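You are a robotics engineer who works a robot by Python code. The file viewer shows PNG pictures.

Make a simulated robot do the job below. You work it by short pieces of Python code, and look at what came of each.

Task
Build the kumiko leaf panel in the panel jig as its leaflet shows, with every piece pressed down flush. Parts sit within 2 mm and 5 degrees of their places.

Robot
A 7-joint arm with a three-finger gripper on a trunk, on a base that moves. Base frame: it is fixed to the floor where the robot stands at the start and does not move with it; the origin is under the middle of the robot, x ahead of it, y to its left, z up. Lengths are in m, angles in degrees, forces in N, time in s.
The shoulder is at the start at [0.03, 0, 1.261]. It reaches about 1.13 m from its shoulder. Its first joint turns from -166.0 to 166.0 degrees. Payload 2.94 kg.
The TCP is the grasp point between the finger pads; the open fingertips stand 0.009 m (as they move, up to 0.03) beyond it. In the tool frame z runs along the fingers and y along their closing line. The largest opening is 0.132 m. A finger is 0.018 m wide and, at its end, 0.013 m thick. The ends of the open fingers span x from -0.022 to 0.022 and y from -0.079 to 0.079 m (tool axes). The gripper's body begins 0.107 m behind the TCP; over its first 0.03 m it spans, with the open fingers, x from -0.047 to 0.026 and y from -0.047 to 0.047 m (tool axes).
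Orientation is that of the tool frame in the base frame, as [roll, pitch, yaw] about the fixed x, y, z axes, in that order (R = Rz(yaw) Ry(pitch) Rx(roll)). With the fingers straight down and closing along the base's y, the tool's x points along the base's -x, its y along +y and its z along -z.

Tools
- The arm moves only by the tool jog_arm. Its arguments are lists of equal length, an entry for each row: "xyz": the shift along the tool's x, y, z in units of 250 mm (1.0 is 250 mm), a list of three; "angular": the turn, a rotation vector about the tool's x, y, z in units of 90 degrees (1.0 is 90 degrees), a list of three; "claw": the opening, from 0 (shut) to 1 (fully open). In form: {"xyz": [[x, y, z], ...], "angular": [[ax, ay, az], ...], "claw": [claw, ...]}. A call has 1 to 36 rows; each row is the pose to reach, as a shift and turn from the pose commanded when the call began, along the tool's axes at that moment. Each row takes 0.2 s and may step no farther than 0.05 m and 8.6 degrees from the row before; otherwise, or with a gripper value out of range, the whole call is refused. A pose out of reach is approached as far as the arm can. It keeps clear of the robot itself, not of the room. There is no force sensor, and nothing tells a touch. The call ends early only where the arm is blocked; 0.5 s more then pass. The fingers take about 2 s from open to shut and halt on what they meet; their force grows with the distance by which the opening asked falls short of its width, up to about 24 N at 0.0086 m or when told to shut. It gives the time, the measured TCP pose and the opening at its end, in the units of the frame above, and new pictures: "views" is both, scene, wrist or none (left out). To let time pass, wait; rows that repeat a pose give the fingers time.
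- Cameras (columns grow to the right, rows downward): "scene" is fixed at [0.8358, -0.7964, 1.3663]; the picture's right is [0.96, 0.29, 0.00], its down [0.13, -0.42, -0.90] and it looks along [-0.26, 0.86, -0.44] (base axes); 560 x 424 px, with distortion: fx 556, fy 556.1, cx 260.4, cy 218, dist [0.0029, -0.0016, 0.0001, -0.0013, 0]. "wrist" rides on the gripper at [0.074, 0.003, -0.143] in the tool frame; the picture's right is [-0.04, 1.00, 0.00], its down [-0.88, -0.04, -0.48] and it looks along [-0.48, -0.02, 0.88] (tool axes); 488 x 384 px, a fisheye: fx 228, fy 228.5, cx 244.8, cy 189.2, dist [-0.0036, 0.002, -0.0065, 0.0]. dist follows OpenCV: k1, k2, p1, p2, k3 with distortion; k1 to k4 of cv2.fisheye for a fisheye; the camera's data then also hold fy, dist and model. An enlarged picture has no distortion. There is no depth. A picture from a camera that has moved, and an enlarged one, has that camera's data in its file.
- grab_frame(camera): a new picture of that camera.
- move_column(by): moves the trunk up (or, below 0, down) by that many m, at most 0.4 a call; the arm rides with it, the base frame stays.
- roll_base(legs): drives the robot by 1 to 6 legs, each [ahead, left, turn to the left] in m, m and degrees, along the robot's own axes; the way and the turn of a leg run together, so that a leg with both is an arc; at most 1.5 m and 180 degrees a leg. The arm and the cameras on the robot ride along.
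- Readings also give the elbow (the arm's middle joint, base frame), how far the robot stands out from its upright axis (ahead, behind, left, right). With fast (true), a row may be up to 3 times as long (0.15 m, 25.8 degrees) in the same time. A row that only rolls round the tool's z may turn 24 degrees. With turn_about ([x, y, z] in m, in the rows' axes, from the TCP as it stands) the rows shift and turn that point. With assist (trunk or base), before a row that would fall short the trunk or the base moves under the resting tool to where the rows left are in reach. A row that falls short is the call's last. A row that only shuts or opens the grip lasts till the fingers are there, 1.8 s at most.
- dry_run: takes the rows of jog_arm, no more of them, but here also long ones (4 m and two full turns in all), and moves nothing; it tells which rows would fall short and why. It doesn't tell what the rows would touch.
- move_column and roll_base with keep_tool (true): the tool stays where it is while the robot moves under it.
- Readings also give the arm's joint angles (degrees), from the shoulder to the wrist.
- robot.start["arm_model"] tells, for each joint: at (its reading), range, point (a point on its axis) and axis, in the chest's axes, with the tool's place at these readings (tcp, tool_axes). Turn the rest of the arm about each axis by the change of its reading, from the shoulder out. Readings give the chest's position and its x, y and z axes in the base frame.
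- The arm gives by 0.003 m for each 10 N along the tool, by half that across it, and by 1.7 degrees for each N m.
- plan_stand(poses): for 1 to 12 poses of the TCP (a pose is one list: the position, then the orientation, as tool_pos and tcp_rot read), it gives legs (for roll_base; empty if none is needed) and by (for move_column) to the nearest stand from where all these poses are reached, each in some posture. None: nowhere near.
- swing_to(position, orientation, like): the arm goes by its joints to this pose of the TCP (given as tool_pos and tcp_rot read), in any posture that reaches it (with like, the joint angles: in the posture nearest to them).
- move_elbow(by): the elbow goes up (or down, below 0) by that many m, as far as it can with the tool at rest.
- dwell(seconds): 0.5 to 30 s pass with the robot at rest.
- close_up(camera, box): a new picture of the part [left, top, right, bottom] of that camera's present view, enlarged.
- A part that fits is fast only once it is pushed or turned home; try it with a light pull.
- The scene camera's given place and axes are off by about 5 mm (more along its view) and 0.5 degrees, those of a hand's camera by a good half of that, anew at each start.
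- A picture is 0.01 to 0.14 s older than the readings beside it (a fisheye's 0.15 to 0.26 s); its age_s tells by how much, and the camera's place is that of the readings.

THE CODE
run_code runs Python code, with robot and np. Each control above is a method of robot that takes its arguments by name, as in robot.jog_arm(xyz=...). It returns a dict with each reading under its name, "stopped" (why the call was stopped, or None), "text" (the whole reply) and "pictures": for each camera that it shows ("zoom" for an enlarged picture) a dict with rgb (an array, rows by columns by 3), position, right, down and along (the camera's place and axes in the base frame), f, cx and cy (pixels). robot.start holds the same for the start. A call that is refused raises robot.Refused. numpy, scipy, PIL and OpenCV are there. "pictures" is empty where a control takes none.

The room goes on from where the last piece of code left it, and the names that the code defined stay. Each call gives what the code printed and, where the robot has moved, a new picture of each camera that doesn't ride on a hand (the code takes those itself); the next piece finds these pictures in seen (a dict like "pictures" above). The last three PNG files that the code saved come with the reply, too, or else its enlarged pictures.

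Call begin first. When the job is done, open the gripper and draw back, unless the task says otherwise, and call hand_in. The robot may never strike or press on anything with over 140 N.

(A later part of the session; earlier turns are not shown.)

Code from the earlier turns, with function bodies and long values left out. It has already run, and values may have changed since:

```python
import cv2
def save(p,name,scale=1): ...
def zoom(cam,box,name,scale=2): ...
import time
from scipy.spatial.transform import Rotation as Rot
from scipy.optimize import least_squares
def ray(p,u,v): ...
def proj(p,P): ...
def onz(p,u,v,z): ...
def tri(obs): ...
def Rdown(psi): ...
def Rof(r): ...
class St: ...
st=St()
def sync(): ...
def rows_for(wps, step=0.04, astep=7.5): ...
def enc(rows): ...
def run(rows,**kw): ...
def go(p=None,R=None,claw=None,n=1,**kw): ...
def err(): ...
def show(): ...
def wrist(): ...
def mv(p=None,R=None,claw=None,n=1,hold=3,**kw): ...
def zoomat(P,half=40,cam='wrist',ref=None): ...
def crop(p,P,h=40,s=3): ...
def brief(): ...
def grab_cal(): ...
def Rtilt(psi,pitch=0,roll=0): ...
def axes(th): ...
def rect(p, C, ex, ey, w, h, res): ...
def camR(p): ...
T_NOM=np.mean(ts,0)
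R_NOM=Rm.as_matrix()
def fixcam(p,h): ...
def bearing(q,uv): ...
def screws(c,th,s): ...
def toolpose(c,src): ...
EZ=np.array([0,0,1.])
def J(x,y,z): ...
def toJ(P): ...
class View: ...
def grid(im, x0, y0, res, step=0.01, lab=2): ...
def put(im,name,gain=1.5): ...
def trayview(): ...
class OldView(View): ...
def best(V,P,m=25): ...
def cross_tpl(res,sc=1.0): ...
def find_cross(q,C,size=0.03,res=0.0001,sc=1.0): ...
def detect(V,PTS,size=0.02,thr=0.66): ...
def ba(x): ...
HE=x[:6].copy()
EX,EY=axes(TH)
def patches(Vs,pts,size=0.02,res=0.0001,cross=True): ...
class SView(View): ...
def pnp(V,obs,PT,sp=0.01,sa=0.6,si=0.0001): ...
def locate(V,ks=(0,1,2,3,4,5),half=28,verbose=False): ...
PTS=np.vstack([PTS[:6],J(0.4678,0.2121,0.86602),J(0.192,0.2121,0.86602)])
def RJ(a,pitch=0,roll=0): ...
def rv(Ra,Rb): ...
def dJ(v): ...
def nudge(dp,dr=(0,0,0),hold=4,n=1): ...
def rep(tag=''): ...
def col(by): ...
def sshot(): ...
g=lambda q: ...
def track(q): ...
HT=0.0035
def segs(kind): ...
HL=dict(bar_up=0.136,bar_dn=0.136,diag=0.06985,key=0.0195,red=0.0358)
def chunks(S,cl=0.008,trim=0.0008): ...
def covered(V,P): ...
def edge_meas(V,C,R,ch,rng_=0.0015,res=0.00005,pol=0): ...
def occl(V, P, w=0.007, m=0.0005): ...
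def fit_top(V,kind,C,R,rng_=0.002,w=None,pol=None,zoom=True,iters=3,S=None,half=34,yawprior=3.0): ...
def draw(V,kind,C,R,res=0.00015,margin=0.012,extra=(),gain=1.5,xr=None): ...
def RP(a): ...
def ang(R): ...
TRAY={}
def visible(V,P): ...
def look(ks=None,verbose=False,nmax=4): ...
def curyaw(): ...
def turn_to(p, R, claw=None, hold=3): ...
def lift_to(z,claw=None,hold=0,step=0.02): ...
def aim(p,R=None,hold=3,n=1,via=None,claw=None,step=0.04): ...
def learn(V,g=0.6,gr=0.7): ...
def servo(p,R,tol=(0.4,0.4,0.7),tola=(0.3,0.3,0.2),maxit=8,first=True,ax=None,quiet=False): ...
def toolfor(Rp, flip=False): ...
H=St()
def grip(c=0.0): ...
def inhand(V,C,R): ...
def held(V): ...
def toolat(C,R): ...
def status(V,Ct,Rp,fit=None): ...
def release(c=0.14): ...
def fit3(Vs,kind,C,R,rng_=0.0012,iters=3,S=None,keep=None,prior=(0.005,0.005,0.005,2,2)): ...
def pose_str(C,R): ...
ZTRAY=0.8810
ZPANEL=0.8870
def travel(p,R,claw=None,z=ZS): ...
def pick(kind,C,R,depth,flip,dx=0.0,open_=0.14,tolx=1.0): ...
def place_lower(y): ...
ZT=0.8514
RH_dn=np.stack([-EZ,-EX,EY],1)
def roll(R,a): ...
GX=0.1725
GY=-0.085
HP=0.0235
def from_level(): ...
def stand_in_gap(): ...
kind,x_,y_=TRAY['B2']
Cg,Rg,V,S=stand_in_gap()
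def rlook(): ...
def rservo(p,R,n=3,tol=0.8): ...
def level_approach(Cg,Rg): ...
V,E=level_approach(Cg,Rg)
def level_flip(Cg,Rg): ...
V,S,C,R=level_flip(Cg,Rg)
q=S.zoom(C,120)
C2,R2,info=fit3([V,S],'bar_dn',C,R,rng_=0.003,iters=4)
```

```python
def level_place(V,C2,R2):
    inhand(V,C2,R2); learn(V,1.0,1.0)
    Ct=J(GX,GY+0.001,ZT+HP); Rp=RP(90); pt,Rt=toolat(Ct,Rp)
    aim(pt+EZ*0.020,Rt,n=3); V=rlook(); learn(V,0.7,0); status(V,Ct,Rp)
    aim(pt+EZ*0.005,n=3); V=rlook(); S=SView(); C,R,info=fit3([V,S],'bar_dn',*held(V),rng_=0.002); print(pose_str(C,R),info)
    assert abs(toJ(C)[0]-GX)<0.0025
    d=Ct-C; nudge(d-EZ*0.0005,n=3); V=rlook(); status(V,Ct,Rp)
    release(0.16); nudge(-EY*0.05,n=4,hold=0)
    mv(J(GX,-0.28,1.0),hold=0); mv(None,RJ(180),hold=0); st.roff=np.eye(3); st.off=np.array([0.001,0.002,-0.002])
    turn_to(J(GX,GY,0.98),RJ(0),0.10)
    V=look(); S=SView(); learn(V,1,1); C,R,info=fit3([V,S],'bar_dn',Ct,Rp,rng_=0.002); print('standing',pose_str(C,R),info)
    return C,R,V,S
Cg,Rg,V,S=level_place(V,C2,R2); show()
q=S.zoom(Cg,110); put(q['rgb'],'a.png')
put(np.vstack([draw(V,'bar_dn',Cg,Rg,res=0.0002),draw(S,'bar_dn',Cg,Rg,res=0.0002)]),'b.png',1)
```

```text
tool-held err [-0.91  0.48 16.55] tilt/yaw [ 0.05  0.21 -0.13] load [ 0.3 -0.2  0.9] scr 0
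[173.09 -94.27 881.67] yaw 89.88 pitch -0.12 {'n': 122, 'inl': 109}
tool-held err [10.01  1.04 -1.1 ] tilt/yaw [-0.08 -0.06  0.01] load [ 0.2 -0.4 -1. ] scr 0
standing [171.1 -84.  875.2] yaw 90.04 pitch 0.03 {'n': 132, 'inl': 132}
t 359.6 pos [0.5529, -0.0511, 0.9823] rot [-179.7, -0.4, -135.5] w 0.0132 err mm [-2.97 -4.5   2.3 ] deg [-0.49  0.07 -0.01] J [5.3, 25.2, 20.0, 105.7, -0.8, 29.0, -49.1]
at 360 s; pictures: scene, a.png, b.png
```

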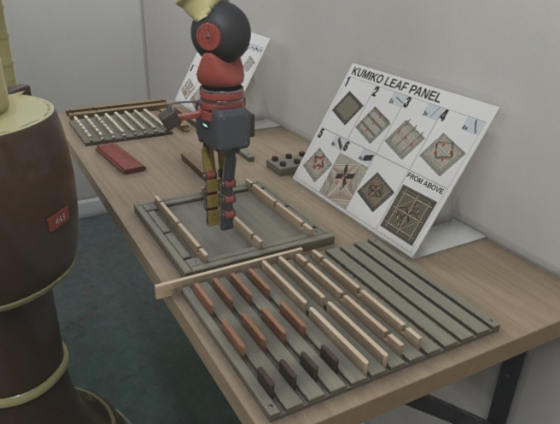

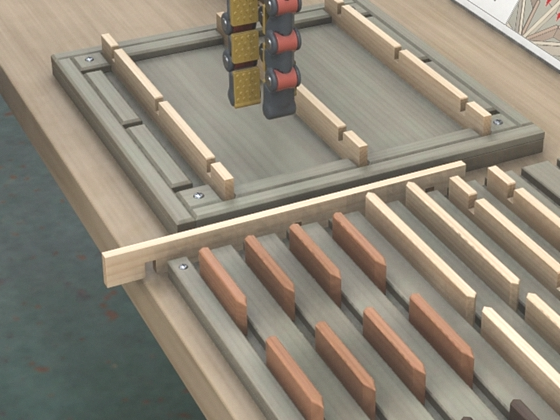

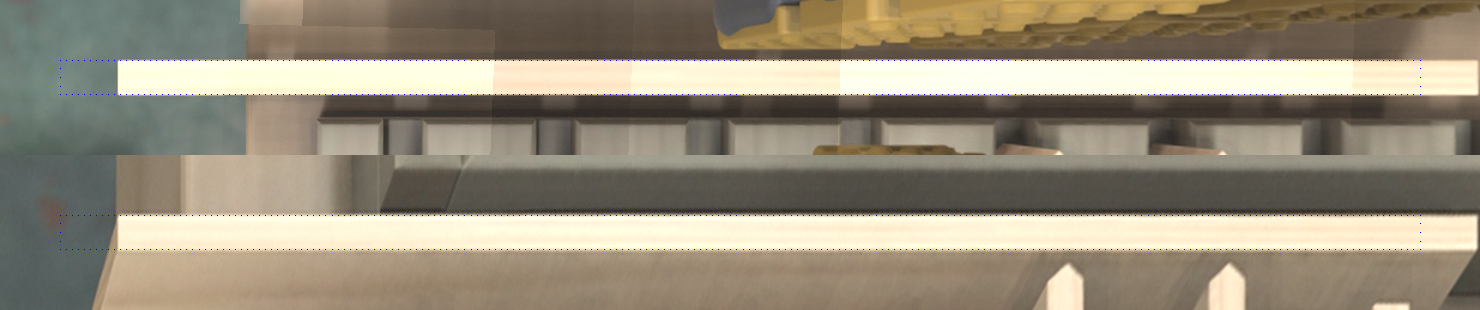

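```python
Cg,Rg,info=fit3([V,S],'bar_dn',Cg+EY*0.0114,Rg,rng_=0.002); print(pose_str(Cg,Rg),info)
V=pick('bar_dn',Cg,RP(ang(Rg)),0.008,True,dx=-0.03,open_=0.095,tolx=1.5)
def hover_upper(x):
    Ct=J(x,0,ZPANEL); Rp=RP(90); pt,Rt=toolat(Ct,Rp); travel(pt,Rt)
    V=servo(pt+EZ*0.028,Rt,tol=(0.6,0.6,1.2),tola=(0.3,0.4,0.2),maxit=6)
    S=SView(); C,R,info=fit3([V,S],'bar_dn',*held(V)); print(pose_str(*held(V))); print(pose_str(C,R),info)
    return Ct,Rp,pt,V,S,C,R
Ct,Rp,pt,V,S,C,R=hover_upper(-0.106)
put(np.vstack([draw(V,'bar_dn',C,R,res=0.0002),draw(S,'bar_dn',C,R,res=0.0002)]),'b.png',1)
q=S.zoom(Ct,100); put(q['rgb'],'a.png')
```

```text
[171.09 -72.38 875.2 ] yaw 90.03 pitch 0.03 {'n': 140, 'inl': 140}
  servo 0 3 [0.7  2.   1.56] [-0.04 -0.21  0.14]
 found [171.03 -72.4  875.2 ] yaw 90.05 pitch 0.00 58 61
  servo 0 2 [-0.55 -1.14 -0.39] [-0.02 -0.19  0.13]
  servo 1 2 [-1.06 -1.28 -0.25] [-0.01 -0.2   0.13]
  servo 2 2 [-1.14 -1.21  0.42] [-0.06 -0.19  0.14]
  servo 3 2 [-0.26 -0.56 -1.21] [-0.08 -0.22  0.13]
 width 0.0071
 in hand [-29.56  -0.2   19.73] moved [ 0.01 -0.06 -0.  ] [ 0.09  0.14 -0.13] 43 43 [-0.0] w 0.0071
  servo 0 2 [-2.91  0.95  1.84] [-0.    0.02 -0.02]
  servo 1 2 [ 1.02 -0.51 -0.07] [ 0.    0.05 -0.02]
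  servo 2 2 [ 1.59 -0.16  0.22] [ 0.01  0.06 -0.02]
  servo 3 2 [ 0.85 -0.98 -0.7 ] [ 0.12  0.04 -0.01]
  servo 4 2 [ 0.35 -0.94 -0.49] [ 0.07  0.04 -0.01]
  servo 5 2 [ 0.52 -0.52 -0.58] [ 0.06  0.03 -0.01]
[-105.47   -0.53  915.56] yaw 90.01 pitch -0.03
[-105.59   -0.37  916.27] yaw 90.00 pitch -0.00 {'n': 105, 'inl': 85}
at 380 s; pictures: scene, b.png, a.png
```

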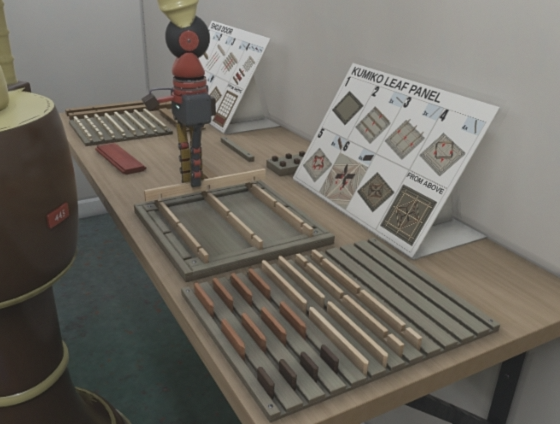

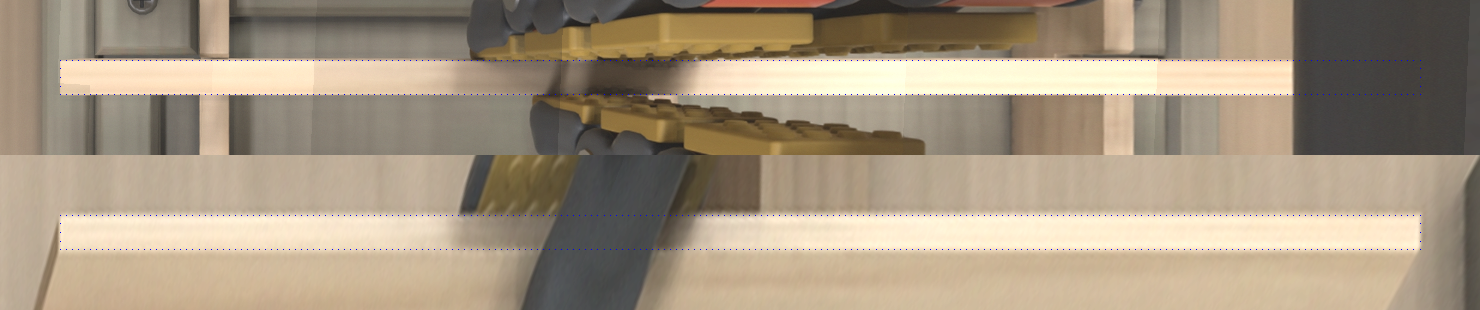

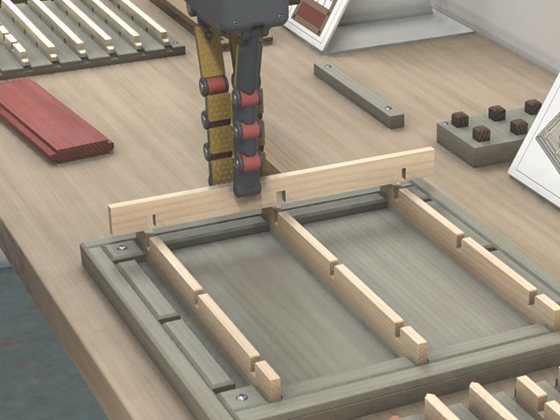

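```python
def descend(Ct,Rp,pt,dzs,lim=0.0025):
    for dz in dzs:
        aim(pt+EZ*dz,n=3); V=look(); status(V,Ct,Rp)
        if (held(V)[0]-Ct)[2]>dz+lim: print('held up'); break
    return V
V=servo(pt+EZ*0.0145,toolat(Ct,Rp)[1],tol=(0.45,0.45,1.2),tola=(0.3,0.4,0.25),maxit=5)
V=descend(Ct,Rp,pt,(0.009,0.004,-0.001))
S=SView(); C,R,info=fit3([V,S],'bar_dn',*held(V)); print(pose_str(C,R),info)
q=S.zoom(Ct,80); put(q['rgb'],'a.png')
```

```text
servo 0 1 [-0.43  0.27 -1.56] [ 0.07  0.01 -0.04]
  servo 1 1 [-0.93  0.53 -0.73] [ 0.05  0.02 -0.02]
  servo 2 1 [1.39 0.13 0.86] [ 0.03 -0.16  0.1 ]
  servo 3 2 [ 0.13 -0.82 -0.89] [-0.07  0.09  0.03]
  servo 4 2 [-0.06 -0.53  1.23] [ 0.03 -0.02  0.01]
tool-held err [-0.42 -0.58  8.99] tilt/yaw [-0.05 -0.02  0.02] load [0.4 0.6 0. ] scr 2
tool-held err [-0.32  0.38  3.54] tilt/yaw [-0.08  0.11 -0.02] load [ 0.3 -0.4  0.4] scr 2
tool-held err [-0.56 -0.13 -0.76] tilt/yaw [-0.09 -0.33  0.03] load [ 0.7  0.1 -0.1] scr 2
[-106.04   -0.35  886.94] yaw 90.06 pitch 0.03 {'n': 108, 'inl': 105}
at 389 s; pictures: scene, a.png
```

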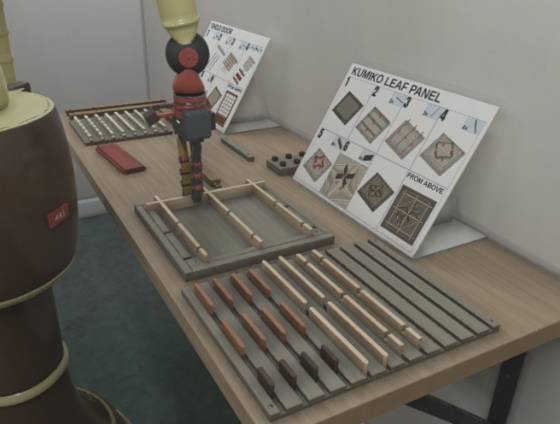

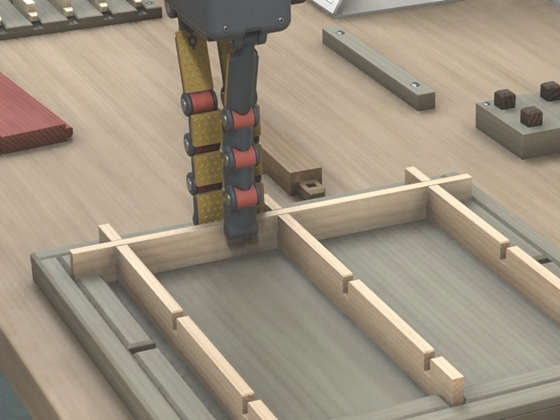

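```python
release(0.11); lift_to(0.93,step=0.01)
longonly=lambda c: abs(c[2][1])>0.99
def level_place(V):
    S=SView(); C2,R2,info=fit3([V,S],'bar_dn',*held(V),rng_=0.003,iters=4,keep=longonly); print('pred',pose_str(*held(V)),'fit',pose_str(C2,R2),info)
    assert np.linalg.norm(C2-held(V)[0])<0.004
    inhand(V,C2,R2); learn(V,1.0,1.0)
    Ct=J(GX+0.0003,GY,ZT+HP); Rp=RP(90); pt,Rt=toolat(Ct,Rp)
    aim(pt+EZ*0.020,Rt,n=3); V=rlook(); learn(V,0.7,0); status(V,Ct,Rp)
    aim(pt+EZ*0.005,n=3); V=rlook(); S=SView(); C,R,info=fit3([V,S],'bar_dn',*held(V),rng_=0.002,keep=longonly); print(pose_str(C,R),info)
    d=Ct-C; assert abs(toJ(C)[0]-GX)<0.0025 and abs(d@EY)<0.003 and -0.01<d[2]<0
    nudge(d-EZ*0.0003,n=3); V=rlook(); status(V,Ct,Rp)
    release(0.16); nudge(-EY*0.05,n=4,hold=0)
    mv(J(GX,-0.28,1.0),hold=0); mv(None,RJ(180),hold=0); st.roff=np.eye(3); st.off=np.array([0.001,0.002,-0.002])
    turn_to(J(GX,GY,0.98),RJ(0),0.095)
    V=look(); S=SView(); learn(V,1,1); C,R,info=fit3([V,S],'bar_dn',Ct,Rp,rng_=0.003,iters=4); print('standing',pose_str(C,R),info)
    return C,R,V,S
kind,x_,y_=TRAY['B1']; V=pick(kind,J(x_,y_,ZTRAY),RP(0),0.008,True)
Cg,Rg,V,S=stand_in_gap()
V,E=level_approach(Cg,Rg); S=SView(); q=S.zoom(E,46); put(q['rgb'],'a.png'); q=V.zoom(E,50); put(q['rgb'],'b.png',2.5)
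print(toJ(E),toJ(V.tp))
```

```text
servo 0 3 [-0.33 -0.41 -0.39] [ 0.09  0.11 -0.28]
 found [329.89  73.17 881.  ] yaw -0.06 pitch 0.00 63 66
  servo 0 2 [-0.69  0.33  1.13] [0.02 0.12 0.15]
  servo 1 2 [-0.28 -0.87  0.1 ] [0.08 0.18 0.15]
  servo 2 2 [ 0.3   0.75 -1.24] [0.06 0.11 0.14]
  servo 3 2 [ 0.78 -0.42 -0.89] [0.04 0.14 0.14]
 width 0.0069
 in hand [-0.9  -0.08 19.81] moved [-0.01 -0.02 -0.  ] [ 0.32  0.02 -0.15] 42 44 [0.16, -0.42, -0.06, -0.0, 0.08, 0.02] w 0.0069
  servo 0 2 [0.32 0.11 2.04] [ 0.07  0.03 -0.03]
  servo 1 2 [-0.22  0.08 -1.24] [ 0.11  0.05 -0.02]
tool-held err [-1.23 -0.28  4.68] tilt/yaw [-0.09  0.05  0.04] load [ 1.2  0.3 -0.7] scr 2
tool-held err [-0.29  0.    0.28] tilt/yaw [ 0.02 -0.03  0.04] load [ 0.3  0.  -0.9] scr 2
standing [172.65 -85.37 875.12] yaw 90.02 pitch 0.03 {'n': 136, 'inl': 135}
  rservo [-3.88  0.52 -0.9 ] [-0.09 -0.2  -0.29] -173.9
  rservo [ 0.49 -1.06  0.94] [-0.1  -0.21 -0.22] -173.5
  rservo [ 0.9  -0.06  0.17] [-0.11 -0.16 -0.21] -173.4
  rservo [0.41 1.48 1.25] [-0.15 -0.13 -0.11] -173.7
  rservo [0.78 1.22 0.63] [-0.13 -0.14 -0.08] -173.7
  rservo [ 0.07 -0.47 -0.07] [-0.12 -0.1  -0.12] -173.8
[ 0.1727 -0.2214  0.8633] [ 0.1728 -0.2248  0.8632]
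at 429 s; pictures: scene, a.png, b.png
```

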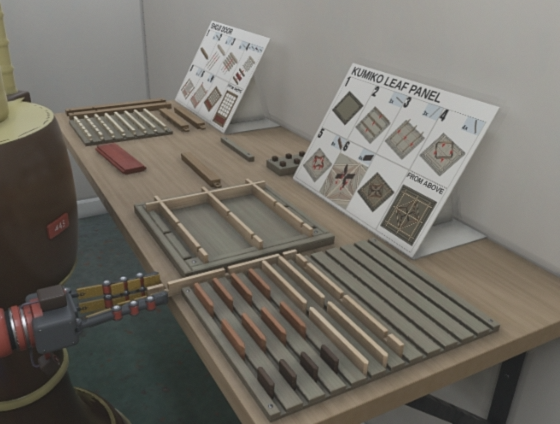

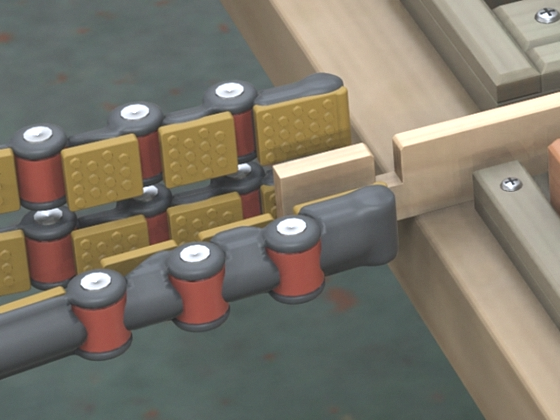

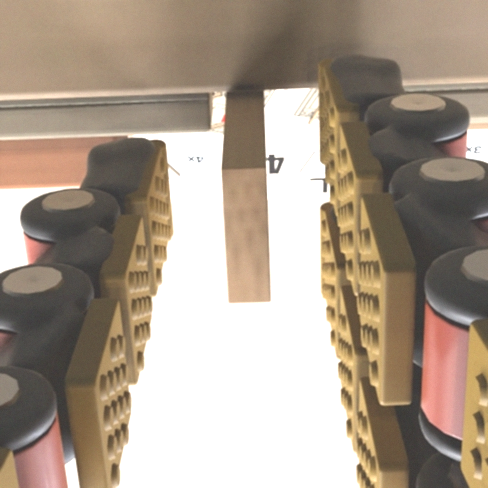

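```python
V,S,C,R=level_flip(Cg,Rg)
Cg,Rg,V,S=level_place(V); show()
q=S.zoom(Cg,110); put(q['rgb'],'a.png')
put(np.vstack([draw(V,'bar_dn',Cg,Rg,res=0.0002),draw(S,'bar_dn',Cg,Rg,res=0.0002)]),'b.png',1)
```

```text
width 0.0067
t 437.2 pos [0.4552, -0.1462, 0.9111] rot [10.9, -89.9, -146.3] w 0.0067 err mm [-1.67 -3.2   1.35] deg [ 0.06 -0.08  0.08] J [55.1, 46.5, 52.3, 83.2, 80.4, 89.8, -2.3]
pred [172.62 -85.17 923.7 ] yaw 89.86 pitch -0.12
pred [172.62 -85.17 923.7 ] yaw 89.86 pitch -0.12 fit [172.84 -85.16 925.37] yaw 89.84 pitch -0.05 {'n': 123, 'inl': 115}
tool-held err [-0.69 -1.38 19.42] tilt/yaw [-0.07  0.03 -0.24] load [0.2 0.2 0.1] scr 0
[171.38 -85.23 879.19] yaw 89.82 pitch -0.03 {'n': 123, 'inl': 122}
tool-held err [ 0.17 -1.07  0.04] tilt/yaw [ 0.04  0.05 -0.25] load [ 0.1 -1.   0.3] scr 0
standing [173.82 -85.63 875.08] yaw 89.89 pitch 0.01 {'n': 140, 'inl': 140}
t 455.6 pos [0.5551, -0.0494, 0.9811] rot [-179.6, 0.0, -135.4] w 0.0123 err mm [-0.77 -2.8   1.1 ] deg [-0.29 -0.28  0.08] J [5.3, 22.8, 22.7, 104.1, -0.3, 29.9, -49.6]
at 456 s; pictures: scene, a.png, b.png
```

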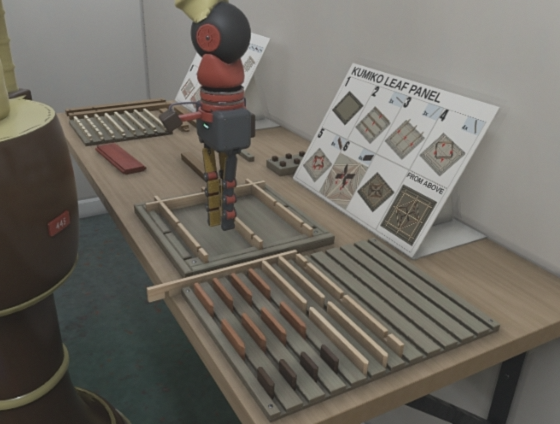

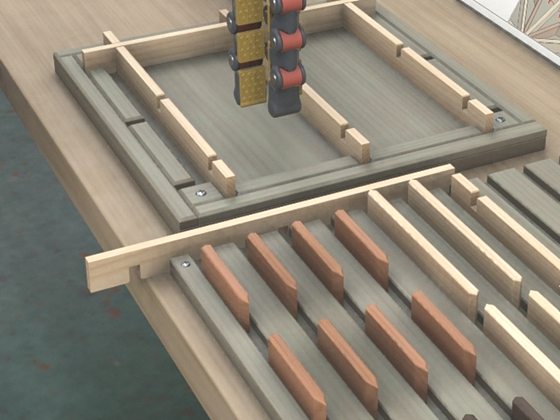

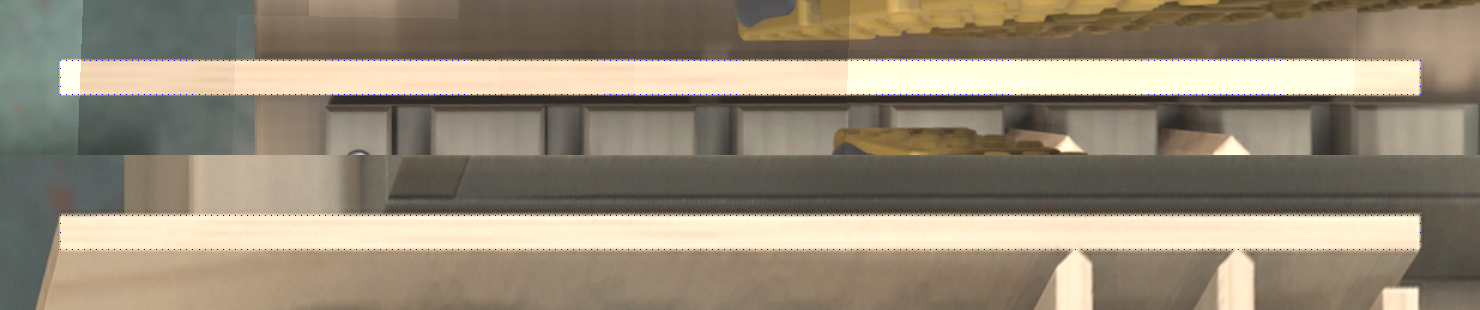

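```python
def place_upper(x):
    Ct=J(x,-0.0002,ZPANEL); Rp=RP(90); pt,Rt=toolat(Ct,Rp); travel(pt,Rt)
    V=servo(pt+EZ*0.028,Rt,tol=(0.8,0.8,1.5),tola=(0.3,0.4,0.2),maxit=5)
    V=servo(pt+EZ*0.0150,Rt,tol=(0.5,0.5,1.5),tola=(0.3,0.4,0.25),maxit=4)
    V=descend(Ct,Rp,pt,(0.009,0.004,-0.001))
    S=SView(); C,R,info=fit3([V,S],'bar_dn',*held(V)); print(pose_str(C,R),info)
    q=S.zoom(Ct,80); put(q['rgb'],'a.png')
    return C
V=pick('bar_dn',Cg,RP(ang(Rg)),0.008,True,dx=-0.03,open_=0.095,tolx=1.5)
C=place_upper(0.0)
```

```text
servo 0 2 [ 0.87 -2.73  0.59] [0.02 0.08 0.08]
  servo 1 2 [-0.7   0.22 -0.39] [0.05 0.12 0.07]
 found [173.84 -85.84 875.08] yaw 89.86 pitch 0.00 63 63
  servo 0 3 [ 0.92  0.9  -0.42] [-0.07  0.07  0.03]
  servo 1 3 [ 0.81  0.74 -0.11] [-0.04  0.03  0.03]
 width 0.0073
 in hand [-31.01  -0.02  18.95] moved [ 0.   -0.02 -0.  ] [ 0.06 -0.06 -0.09] 42 42 [-0.0] w 0.0073
  servo 0 3 [2.07 2.08 0.63] [0.03 0.1  0.11]
  servo 1 3 [-2.09 -0.83 -0.29] [0.03 0.05 0.1 ]
  servo 2 3 [-0.18 -0.53  0.45] [0.02 0.08 0.1 ]
  servo 0 2 [-0.07  0.82 -0.62] [0.06 0.14 0.1 ]
  servo 1 3 [-1.1  -0.77 -0.06] [0.02 0.06 0.09]
  servo 2 2 [-0.45 -1.16 -0.1 ] [0.1  0.03 0.1 ]
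  servo 3 2 [0.45 0.65 0.07] [0.02 0.15 0.09]
tool-held err [-0.27 -0.45  9.54] tilt/yaw [ 0.05 -0.22 -0.03] load [ 0.3  0.5 -0.4] scr 3
tool-held err [0.25 0.   4.49] tilt/yaw [ 0.    0.09 -0.08] load [-0.3 -0.  -0.5] scr 3
tool-held err [0.53 0.05 0.04] tilt/yaw [ 0.02  0.13 -0.1 ] load [-0.6 -0.1 -1.1] scr 3
[ -0.04   0.31 887.01] yaw 89.94 pitch -0.01 {'n': 98, 'inl': 94}
at 478 s; pictures: scene, a.png
```

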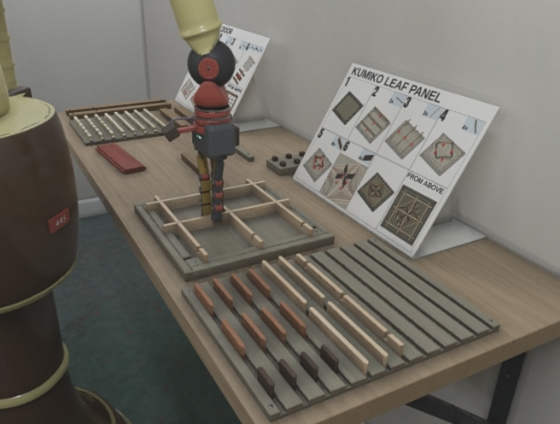

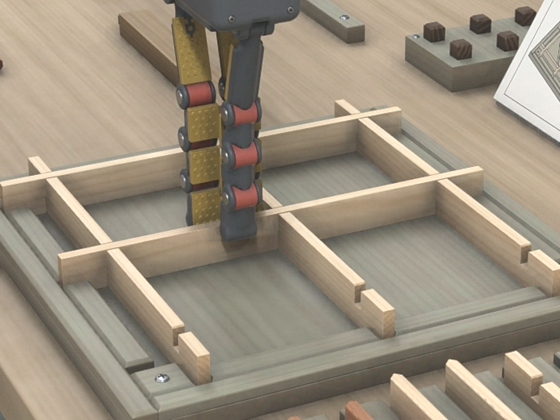

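```python
release(0.11); lift_to(0.93,step=0.01)
kind,x_,y_=TRAY['B0']; V=pick(kind,J(x_,y_,ZTRAY),RP(0),0.008,True)
Cg,Rg,V,S=stand_in_gap()
V,E=level_approach(Cg,Rg); S=SView(); q=S.zoom(E,46); put(q['rgb'],'a.png'); q=V.zoom(E,50); put(q['rgb'],'b.png',2.5)
print(toJ(E),toJ(V.tp))
```

```text
servo 0 3 [-1.78 -0.09 -1.45] [-0.16  0.23  0.04]
 found [330.05  41.2  881.  ] yaw -0.03 pitch 0.00 62 65
  servo 0 2 [-1.26 -0.19  1.67] [-0.2   0.23 -0.07]
  servo 1 2 [ 1.   -0.08  0.45] [-0.2   0.2  -0.07]
  servo 2 2 [ 1.29 -0.56 -0.48] [-0.17  0.2  -0.02]
  servo 3 2 [ 0.5  -0.22 -0.38] [-0.22  0.2  -0.07]
 width 0.0069
 in hand [-0.39 -0.06 19.21] moved [ 0.04 -0.02  0.  ] [ 0.15 -0.27 -0.04] 43 46 [-0.53, -0.24, -0.32, 0.02, -0.09, 0.08] w 0.007
  servo 0 2 [-1.41 -1.7   1.72] [ 0.15  0.12 -0.02]
  servo 1 3 [-0.99  0.86 -0.66] [0.04 0.14 0.02]
  servo 2 2 [ 0.86  0.32 -2.14] [0.12 0.12 0.01]
  servo 3 2 [ 0.55  0.57 -0.84] [ 0.16  0.13 -0.02]
tool-held err [-0.27 -0.43  5.02] tilt/yaw [-0.12  0.13  0.04] load [ 0.2  0.4 -1. ] scr 2
tool-held err [ 0.01 -0.11  0.06] tilt/yaw [-0.17  0.11  0.03] load [-0.1  0.1 -0.7] scr 2
standing [173.01 -85.37 875.14] yaw 90.03 pitch 0.06 {'n': 136, 'inl': 135}
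  rservo [-0.74  0.75  1.78] [-0.1   0.12 -0.08] -173.8
  rservo [0.19 0.63 0.2 ] [-0.19  0.1  -0.15] -173.8
  rservo [ 0.57 -1.8  -0.04] [-0.11  0.12 -0.14] -173.9
  rservo [ 0.27 -0.84 -0.45] [-0.09  0.13 -0.11] -173.9
  rservo [-1.56  0.09 -0.21] [-0.13  0.16 -0.04] -173.9
[ 0.1731 -0.2214  0.8633] [ 0.1715 -0.2243  0.863 ]
at 520 s; pictures: scene, a.png, b.png
```

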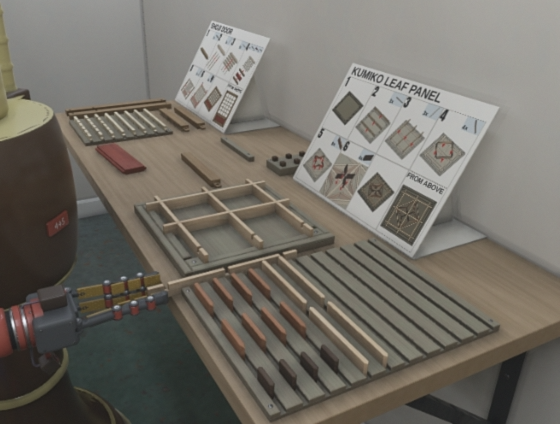

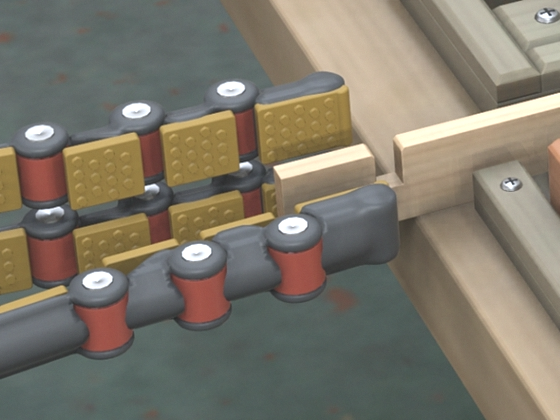

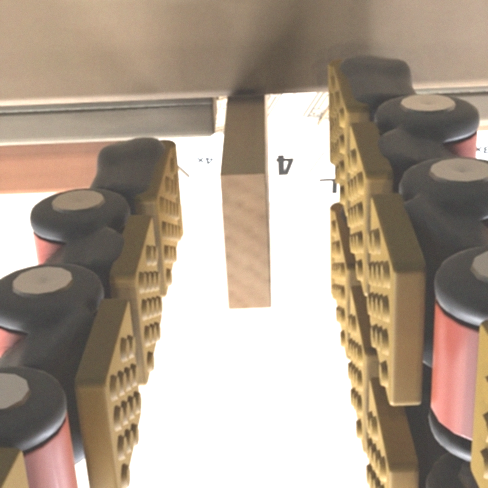

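```python
V,S,C,R=level_flip(Cg,Rg)
Cg,Rg,V,S=level_place(V); show()
q=S.zoom(Cg,110); put(q['rgb'],'a.png')
put(np.vstack([draw(V,'bar_dn',Cg,Rg,res=0.0002),draw(S,'bar_dn',Cg,Rg,res=0.0002)]),'b.png',1)
```

```text
width 0.0067
t 527.4 pos [0.4562, -0.1435, 0.9122] rot [158.3, -89.7, 66.2] w 0.0067 err mm [-1.35 -2.98  2.31] deg [-0.27  0.12 -0.02] J [54.8, 47.2, 52.1, 83.0, 80.7, 89.4, -2.6]
pred [171.08 -85.83 922.27] yaw 89.80 pitch -0.45
pred [171.08 -85.83 922.27] yaw 89.80 pitch -0.45 fit [171.24 -85.81 924.2 ] yaw 90.16 pitch -0.35 {'n': 127, 'inl': 114}
tool-held err [ 0.44  0.25 19.74] tilt/yaw [-0.07 -0.21  0.11] load [-0.1  0.   0.2] scr 0
[173.17 -85.75 882.95] yaw 90.14 pitch 0.23 {'n': 124, 'inl': 122}
tool-held err [-0.35  0.63  1.15] tilt/yaw [-0.13 -0.8   0.31] load [ 0.9  0.5 -2.6] scr 0
standing [172.36 -84.23 875.1 ] yaw 90.57 pitch 0.03 {'n': 140, 'inl': 140}
t 546.2 pos [0.5539, -0.0491, 0.9819] rot [-179.9, -0.4, -135.6] w 0.0125 err mm [-1.97 -2.5   1.9 ] deg [-0.35  0.22 -0.12] J [5.4, 25.4, 20.2, 105.4, -0.5, 28.9, -49.4]
at 546 s; pictures: scene, a.png, b.png
```

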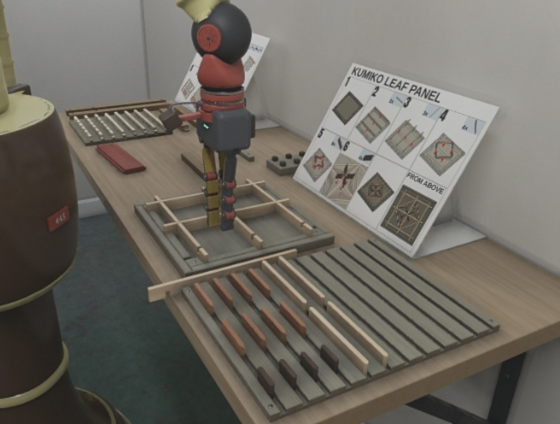

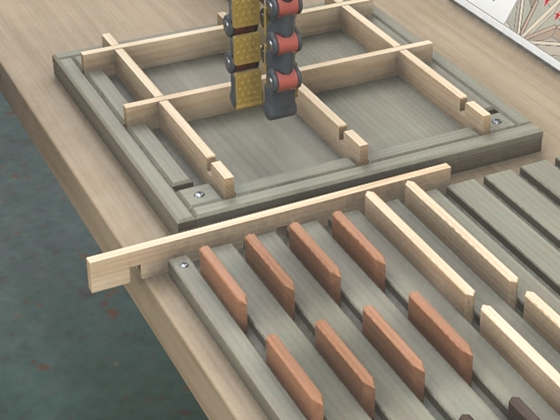

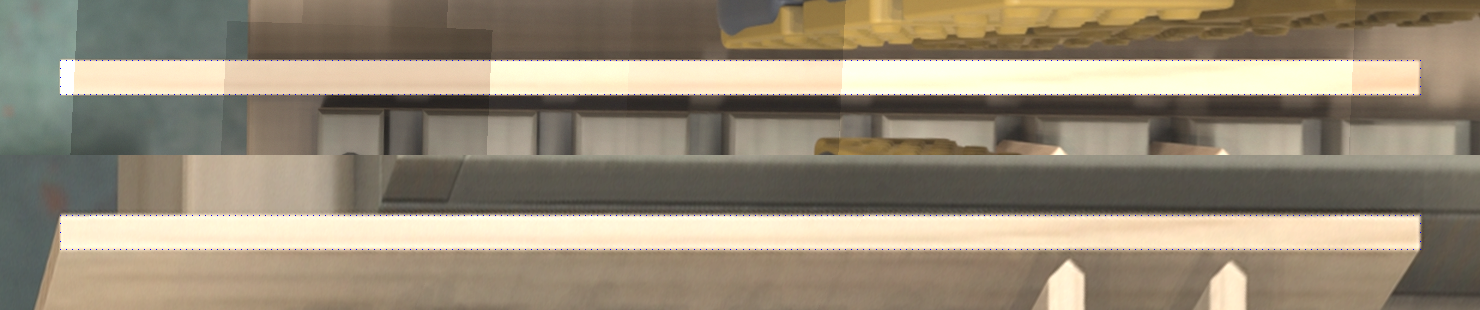

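```python
V=pick('bar_dn',Cg,RP(ang(Rg)),0.008,True,dx=-0.03,open_=0.095,tolx=1.5)
C=place_upper(0.106)
```

```text
servo 0 2 [ 0.81  0.02 -2.03] [ 0.17 -0.19  0.04]
  servo 1 2 [ 0.24 -0.69  0.43] [ 0.25 -0.21  0.09]
 found [172.3  -84.36 875.1 ] yaw 90.60 pitch 0.00 63 63
  servo 0 2 [ 0.55 -0.4   0.74] [ 0.07 -0.08  0.1 ]
  servo 1 2 [-1.49  0.2  -0.15] [ 0.03 -0.08  0.08]
 width 0.0066
 in hand [-28.6   -0.08  18.76] moved [ 0.   -0.07 -0.  ] [ 0.03  0.   -0.11] 36 36 [-0.0] w 0.0066
  servo 0 2 [-1.7   1.36 -0.64] [-0.04  0.03 -0.06]
  servo 1 2 [-1.77 -1.07  1.08] [-0.1   0.04 -0.03]
  servo 2 2 [ 0.94 -0.26 -0.72] [-0.09 -0.04 -0.05]
  servo 3 2 [0.2  0.47 1.34] [-0.04 -0.02 -0.02]
  servo 0 2 [ 1.35 -0.07  1.07] [-0.01 -0.04 -0.03]
  servo 1 2 [0.01 0.39 0.  ] [ 0.01 -0.03  0.  ]
tool-held err [-0.06  0.01  9.05] tilt/yaw [ 0.03 -0.02  0.02] load [ 0.1  0.  -0. ] scr 2
tool-held err [ 0.12 -0.57  4.33] tilt/yaw [ 0.09 -0.01 -0.  ] load [-0.1  0.6 -0.3] scr 2
tool-held err [-0.44 -0.63 -0.21] tilt/yaw [0.04 0.04 0.01] load [ 0.4  0.6 -0.8] scr 2
[106.59  -0.64 887.52] yaw 90.00 pitch 0.16 {'n': 102, 'inl': 99}
at 567 s; pictures: scene, a.png
```

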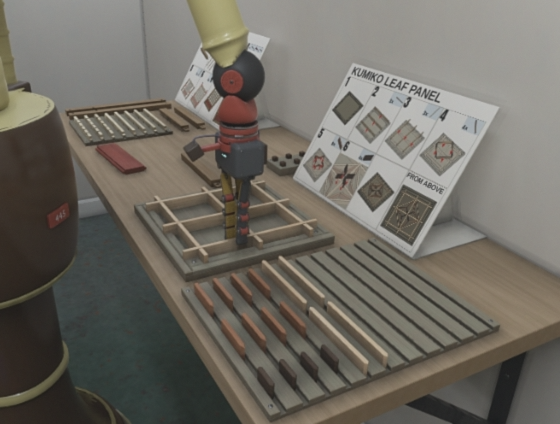

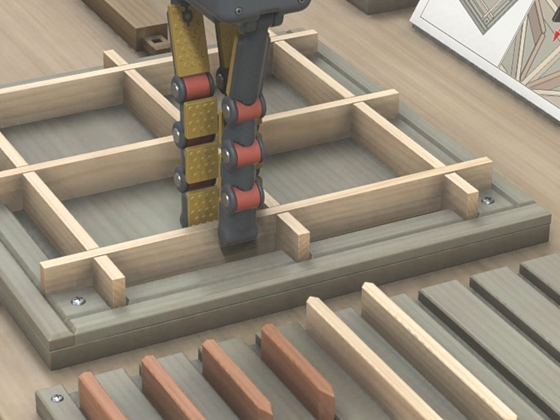

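```python
release(0.11); lift_to(0.93,step=0.01)
def survey(a=0,p=(0,0.06,0.99),n=3):
    travel(J(*p),RJ(a),1.0,z=p[2]); mv(hold=4); V=look(ks=(0,1,2,3),verbose=True); learn(V,1,1)
    g=np.linspace(-0.1,0.1,n); V.cover([J(x,y,ZPANEL) for x in g for y in g],36)
    return V
V=survey(0,(0,0.04,0.985),4); S=SView()
notx=lambda c: True
BARS={}
for y in (-0.106,0,0.106):
    C,R,info=fit3([V,S],'bar_up',J(0,y,ZPANEL),RP(0),keep=lambda c: longonly(c) or abs(c[0][0])>0.13); BARS['y',y]=(C,R); print(pose_str(C,R),info)
for x in (-0.106,0,0.106):
    C,R,info=fit3([V,S],'bar_dn',J(x,0,ZPANEL),RP(90),keep=lambda c: min(abs(c[0][0]-k) for k in(-0.106,0,0.106))>0.008); BARS['x',x]=(C,R); print(pose_str(C,R),info)
put(grid(V.rect(J(0,0,ZPANEL),EX,EY,0.3,0.3,0.00028),0,0,0.00028),'a.png',1.3)
put(patches([V],[(x,y,ZPANEL) for x in (-0.106,0,0.106) for y in (-0.106,0,0.106)],size=0.02,res=0.00006,cross=False).reshape(3,3,333,333,3).transpose(1,2,0,3,4)[::-1].reshape(999,999,3),'b.png',0.9)
```

```text
screws [0, 1, 3] corr [ 0.22  1.27 -0.64] [ 0.02  0.01 -0.02] maxres 0.01
[   0.13 -106.31  886.9 ] yaw -0.07 pitch -0.01 {'n': 124, 'inl': 123}
[ -0.09  -0.07 886.78] yaw -0.09 pitch 0.07 {'n': 124, 'inl': 122}
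[  0.1  106.02 886.98] yaw -0.09 pitch 0.02 {'n': 108, 'inl': 106}
[-105.99    0.04  886.91] yaw 90.02 pitch 0.01 {'n': 91, 'inl': 90}
[  0.29   0.05 886.98] yaw 90.01 pitch 0.02 {'n': 109, 'inl': 109}
[106.37  -0.43 887.07] yaw 90.06 pitch 0.02 {'n': 104, 'inl': 104}
at 574 s; pictures: scene, a.png, b.png
```

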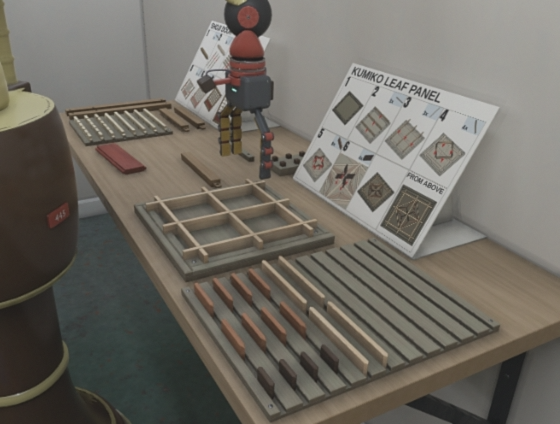

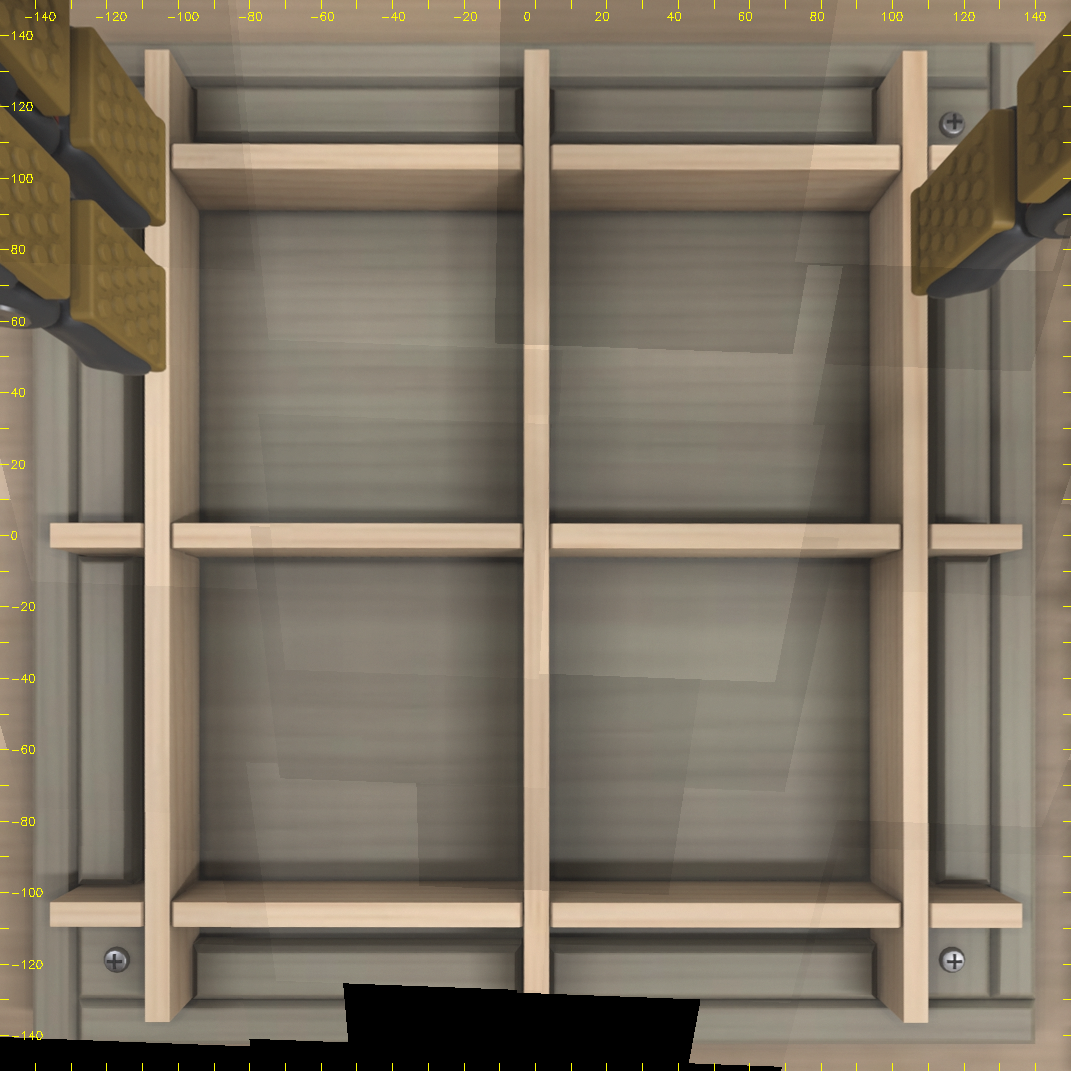

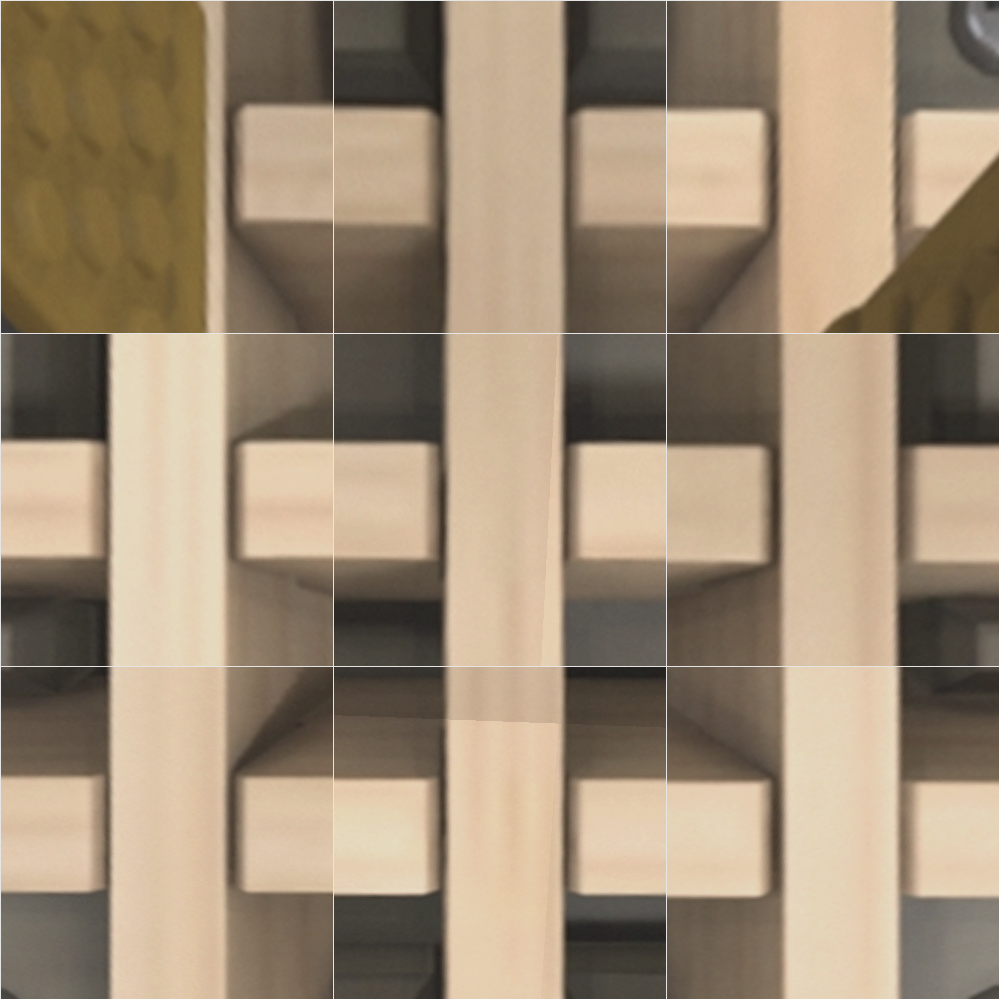

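```python
FIX={}
for k,(C,R) in BARS.items():
    C=C.copy(); C[2]=ZPANEL; FIX[k]=('bar_dn',C,RP(ang(R)))
def ref_chunks():
    out=[]
    for k,(kind,C,R) in FIX.items():
        if kind not in('bar_dn','diag'): continue
        for c,t,n,l in chunks(segs(kind),cl=0.014):
            if abs(n[1])<0.99: continue
            P=C+R[:,:2]@c; ok=True
            for k2,(kind2,C2,R2) in FIX.items():
                if k2==k: continue
                for e in(-0.5,0,0.5):
                    d=R2.T@(P+R[:,:2]@t*l*e-C2)
                    if abs(d[0])<HL[kind2]+0.002 and abs(d[1])<HT+0.003: ok=False
            if ok: out.append((P,R[:,:2]@t,R[:,:2]@n,l))
    return out
def occl_held(V,P):
    if H.kind is None: return False
    C,R=held(V); o=R.T@(V.o-C); p=R.T@(P-C); t=np.linspace(0.7,1,80)[:,None]; Q=o+(p-o)*t
    return ((abs(Q[:,0])<HL[H.kind]+0.002)&(abs(Q[:,1])<HT+0.002)&(Q[:,2]<0.002)&(Q[:,2]>-HP-0.002)).any()
def locate2(V,obs=(),verbose=False):
    w=V.r['gripper_width']; RC=[]
    for P,t,n,l in ref_chunks():
        if best(V,P,14) is None: continue
        if any(occl(V,P+t*l*e+n*s,w,0.001) or occl_held(V,P+t*l*e) for e,s in((-.5,0.001),(.5,-0.001))): continue
        RC.append((P,t,n,l))
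    C0=J(0,0,ZPANEL); R0_=RP(0); Rh=R_NOM@Rot.from_rotvec(HE[3:]).as_matrix(); p0,R0=toolpose(dict(r=V.r,ref=V.ref0),'avg')
    ch=[((R0_.T@(P-C0))[:2],(R0_.T@t)[:2],(R0_.T@n)[:2],l) for P,t,n,l in RC]
    PP=np.array([c[0] for c in RC]); NN=np.array([c[2] for c in RC]); x=np.r_[V.tp-p0,Rot.from_matrix(V.tR@R0.T).as_rotvec()]
    for it,rg in enumerate((0.002,0.0007)):
        M=edge_meas(V,C0,R0_,ch,rg,pol=1); ok=M[:,1]>0.5
        B=(PP+NN*M[:,:1]-V.o)@V.R
        def f(x):
            R=Rot.from_rotvec(x[3:]).as_matrix()@R0; o=p0+x[:3]+R@(T_NOM+HE[:3]); D=B@(R@Rh).T
            Q=o+D*((ZPANEL-o[2])/D[:,2])[:,None]; out=[(((Q-PP)*NN).sum(1)/0.00008)[ok]]
            for k,b,s,P in obs:
                dd=R@Rh@b; out.append(((PTS[k]-o)-dd*(dd@(PTS[k]-o)))/0.00015)
            return np.r_[np.concatenate(out),x[:3]/0.0007,x[3:]/np.radians(0.06)]
        s=least_squares(f,x,x_scale=0.001,loss='soft_l1'); s=least_squares(f,s.x,x_scale=0.001,loss='cauchy',f_scale=1.5); x=s.x
        V.tp=p0+x[:3]; V.tR=Rot.from_rotvec(x[3:]).as_matrix()@R0; V.setcam()
    r=s.fun[:ok.sum()]*0.08; V.ok='%d/%d'%((abs(r)<0.2).sum(),len(r)); V.res=np.median(abs(r))
    if verbose: print('edges',V.ok,'med',round(V.res,3),'corr',np.round(x[:3]*1000,2),np.round(np.degrees(x[3:]),2))
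    return V
look_screws=look
def look2(verbose=False):
    V=View()
    for b in ([120,20,250,150],[240,20,370,150],[130,140,250,272],[240,140,360,272]): V.box(b)
    return locate2(V,verbose=verbose)
def look(ks=None,verbose=False):
    p=toJ(st.p)
    if ks is None and abs(p[0])<0.12 and abs(p[1])<0.12: return look2(verbose)
    return look_screws(ks,verbose)
H.kind=None
t0=time.time(); V2=look2(True); print(time.time()-t0,(V2.tp-V.tp)*1000,rv(V2.tR,V.tR),[q['f'] for q in V2.z0])
def ends(V,kind,C,R):
    ch=[c for c in chunks(segs(kind)) if abs(c[2][0])>0.3]; M=edge_meas(V,C,R,ch,0.0007,pol=0 if kind in('red','key') else 1)
    return [(np.round(c[0]*1000,1).tolist(),round(m[0]*1000,2),round(m[1],1)) for c,m in zip(ch,M)]
kind,x_,y_=TRAY['D2']; V=pick(kind,J(x_,y_,ZTRAY),RP(0),0.010,True)
print(ends(V,kind,*held(V))); put(draw(V,kind,*held(V),res=0.00012),'a.png',0.8)
S=SView(); q=S.zoom(held(V)[0]+EX*0.06-EZ*0.012,46); put(cv2.resize(q['rgb'],None,fx=2,fy=2,interpolation=cv2.INTER_CUBIC),'b.png',1.3)
```

```text
edges 140/140 med 0.035 corr [ 0.31  1.41 -0.66] [-0.01  0.06 -0.02]
6.889094591140747 [ 0.0877  0.1398 -0.0233] [-0.0228  0.0508 -0.0069] [544.4, 543.7, 741.2, 740.6]
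  servo 0 4 [-2.98  0.78 -4.61] [-0.41  0.07  0.02]
  servo 1 4 [-1.74 -0.56  0.02] [-0.42  0.06  0.03]
 found [254.66   8.99 881.  ] yaw -0.03 pitch 0.00 35 36
  servo 0 4 [-0.99 -1.21  0.64] [-0.17 -0.03  0.04]
  servo 1 4 [1.66 0.16 0.65] [-0.16 -0.    0.02]
  servo 2 4 [0.37 1.31 0.13] [-0.13 -0.02  0.03]
  servo 3 4 [-0.05 -0.43  0.13] [-0.16 -0.    0.04]
 width 0.0067
 in hand [-0.06 -0.09 17.  ] moved [ 0.05 -0.   -0.  ] [ 0.12  0.01 -0.03] 18 20 [0.07, -0.01, 0.65, -0.19] w 0.0067
[([-68.1, -1.8], np.float64(-0.07), np.float64(15.2)), ([68.1, -1.7], np.float64(0.01), np.float64(7.6)), ([68.1, 1.8], np.float64(-0.65), np.float64(1.5)), ([-68.1, 1.7], np.float64(0.19), np.float64(7.9))]
at 587 s; pictures: scene, a.png, b.png
```

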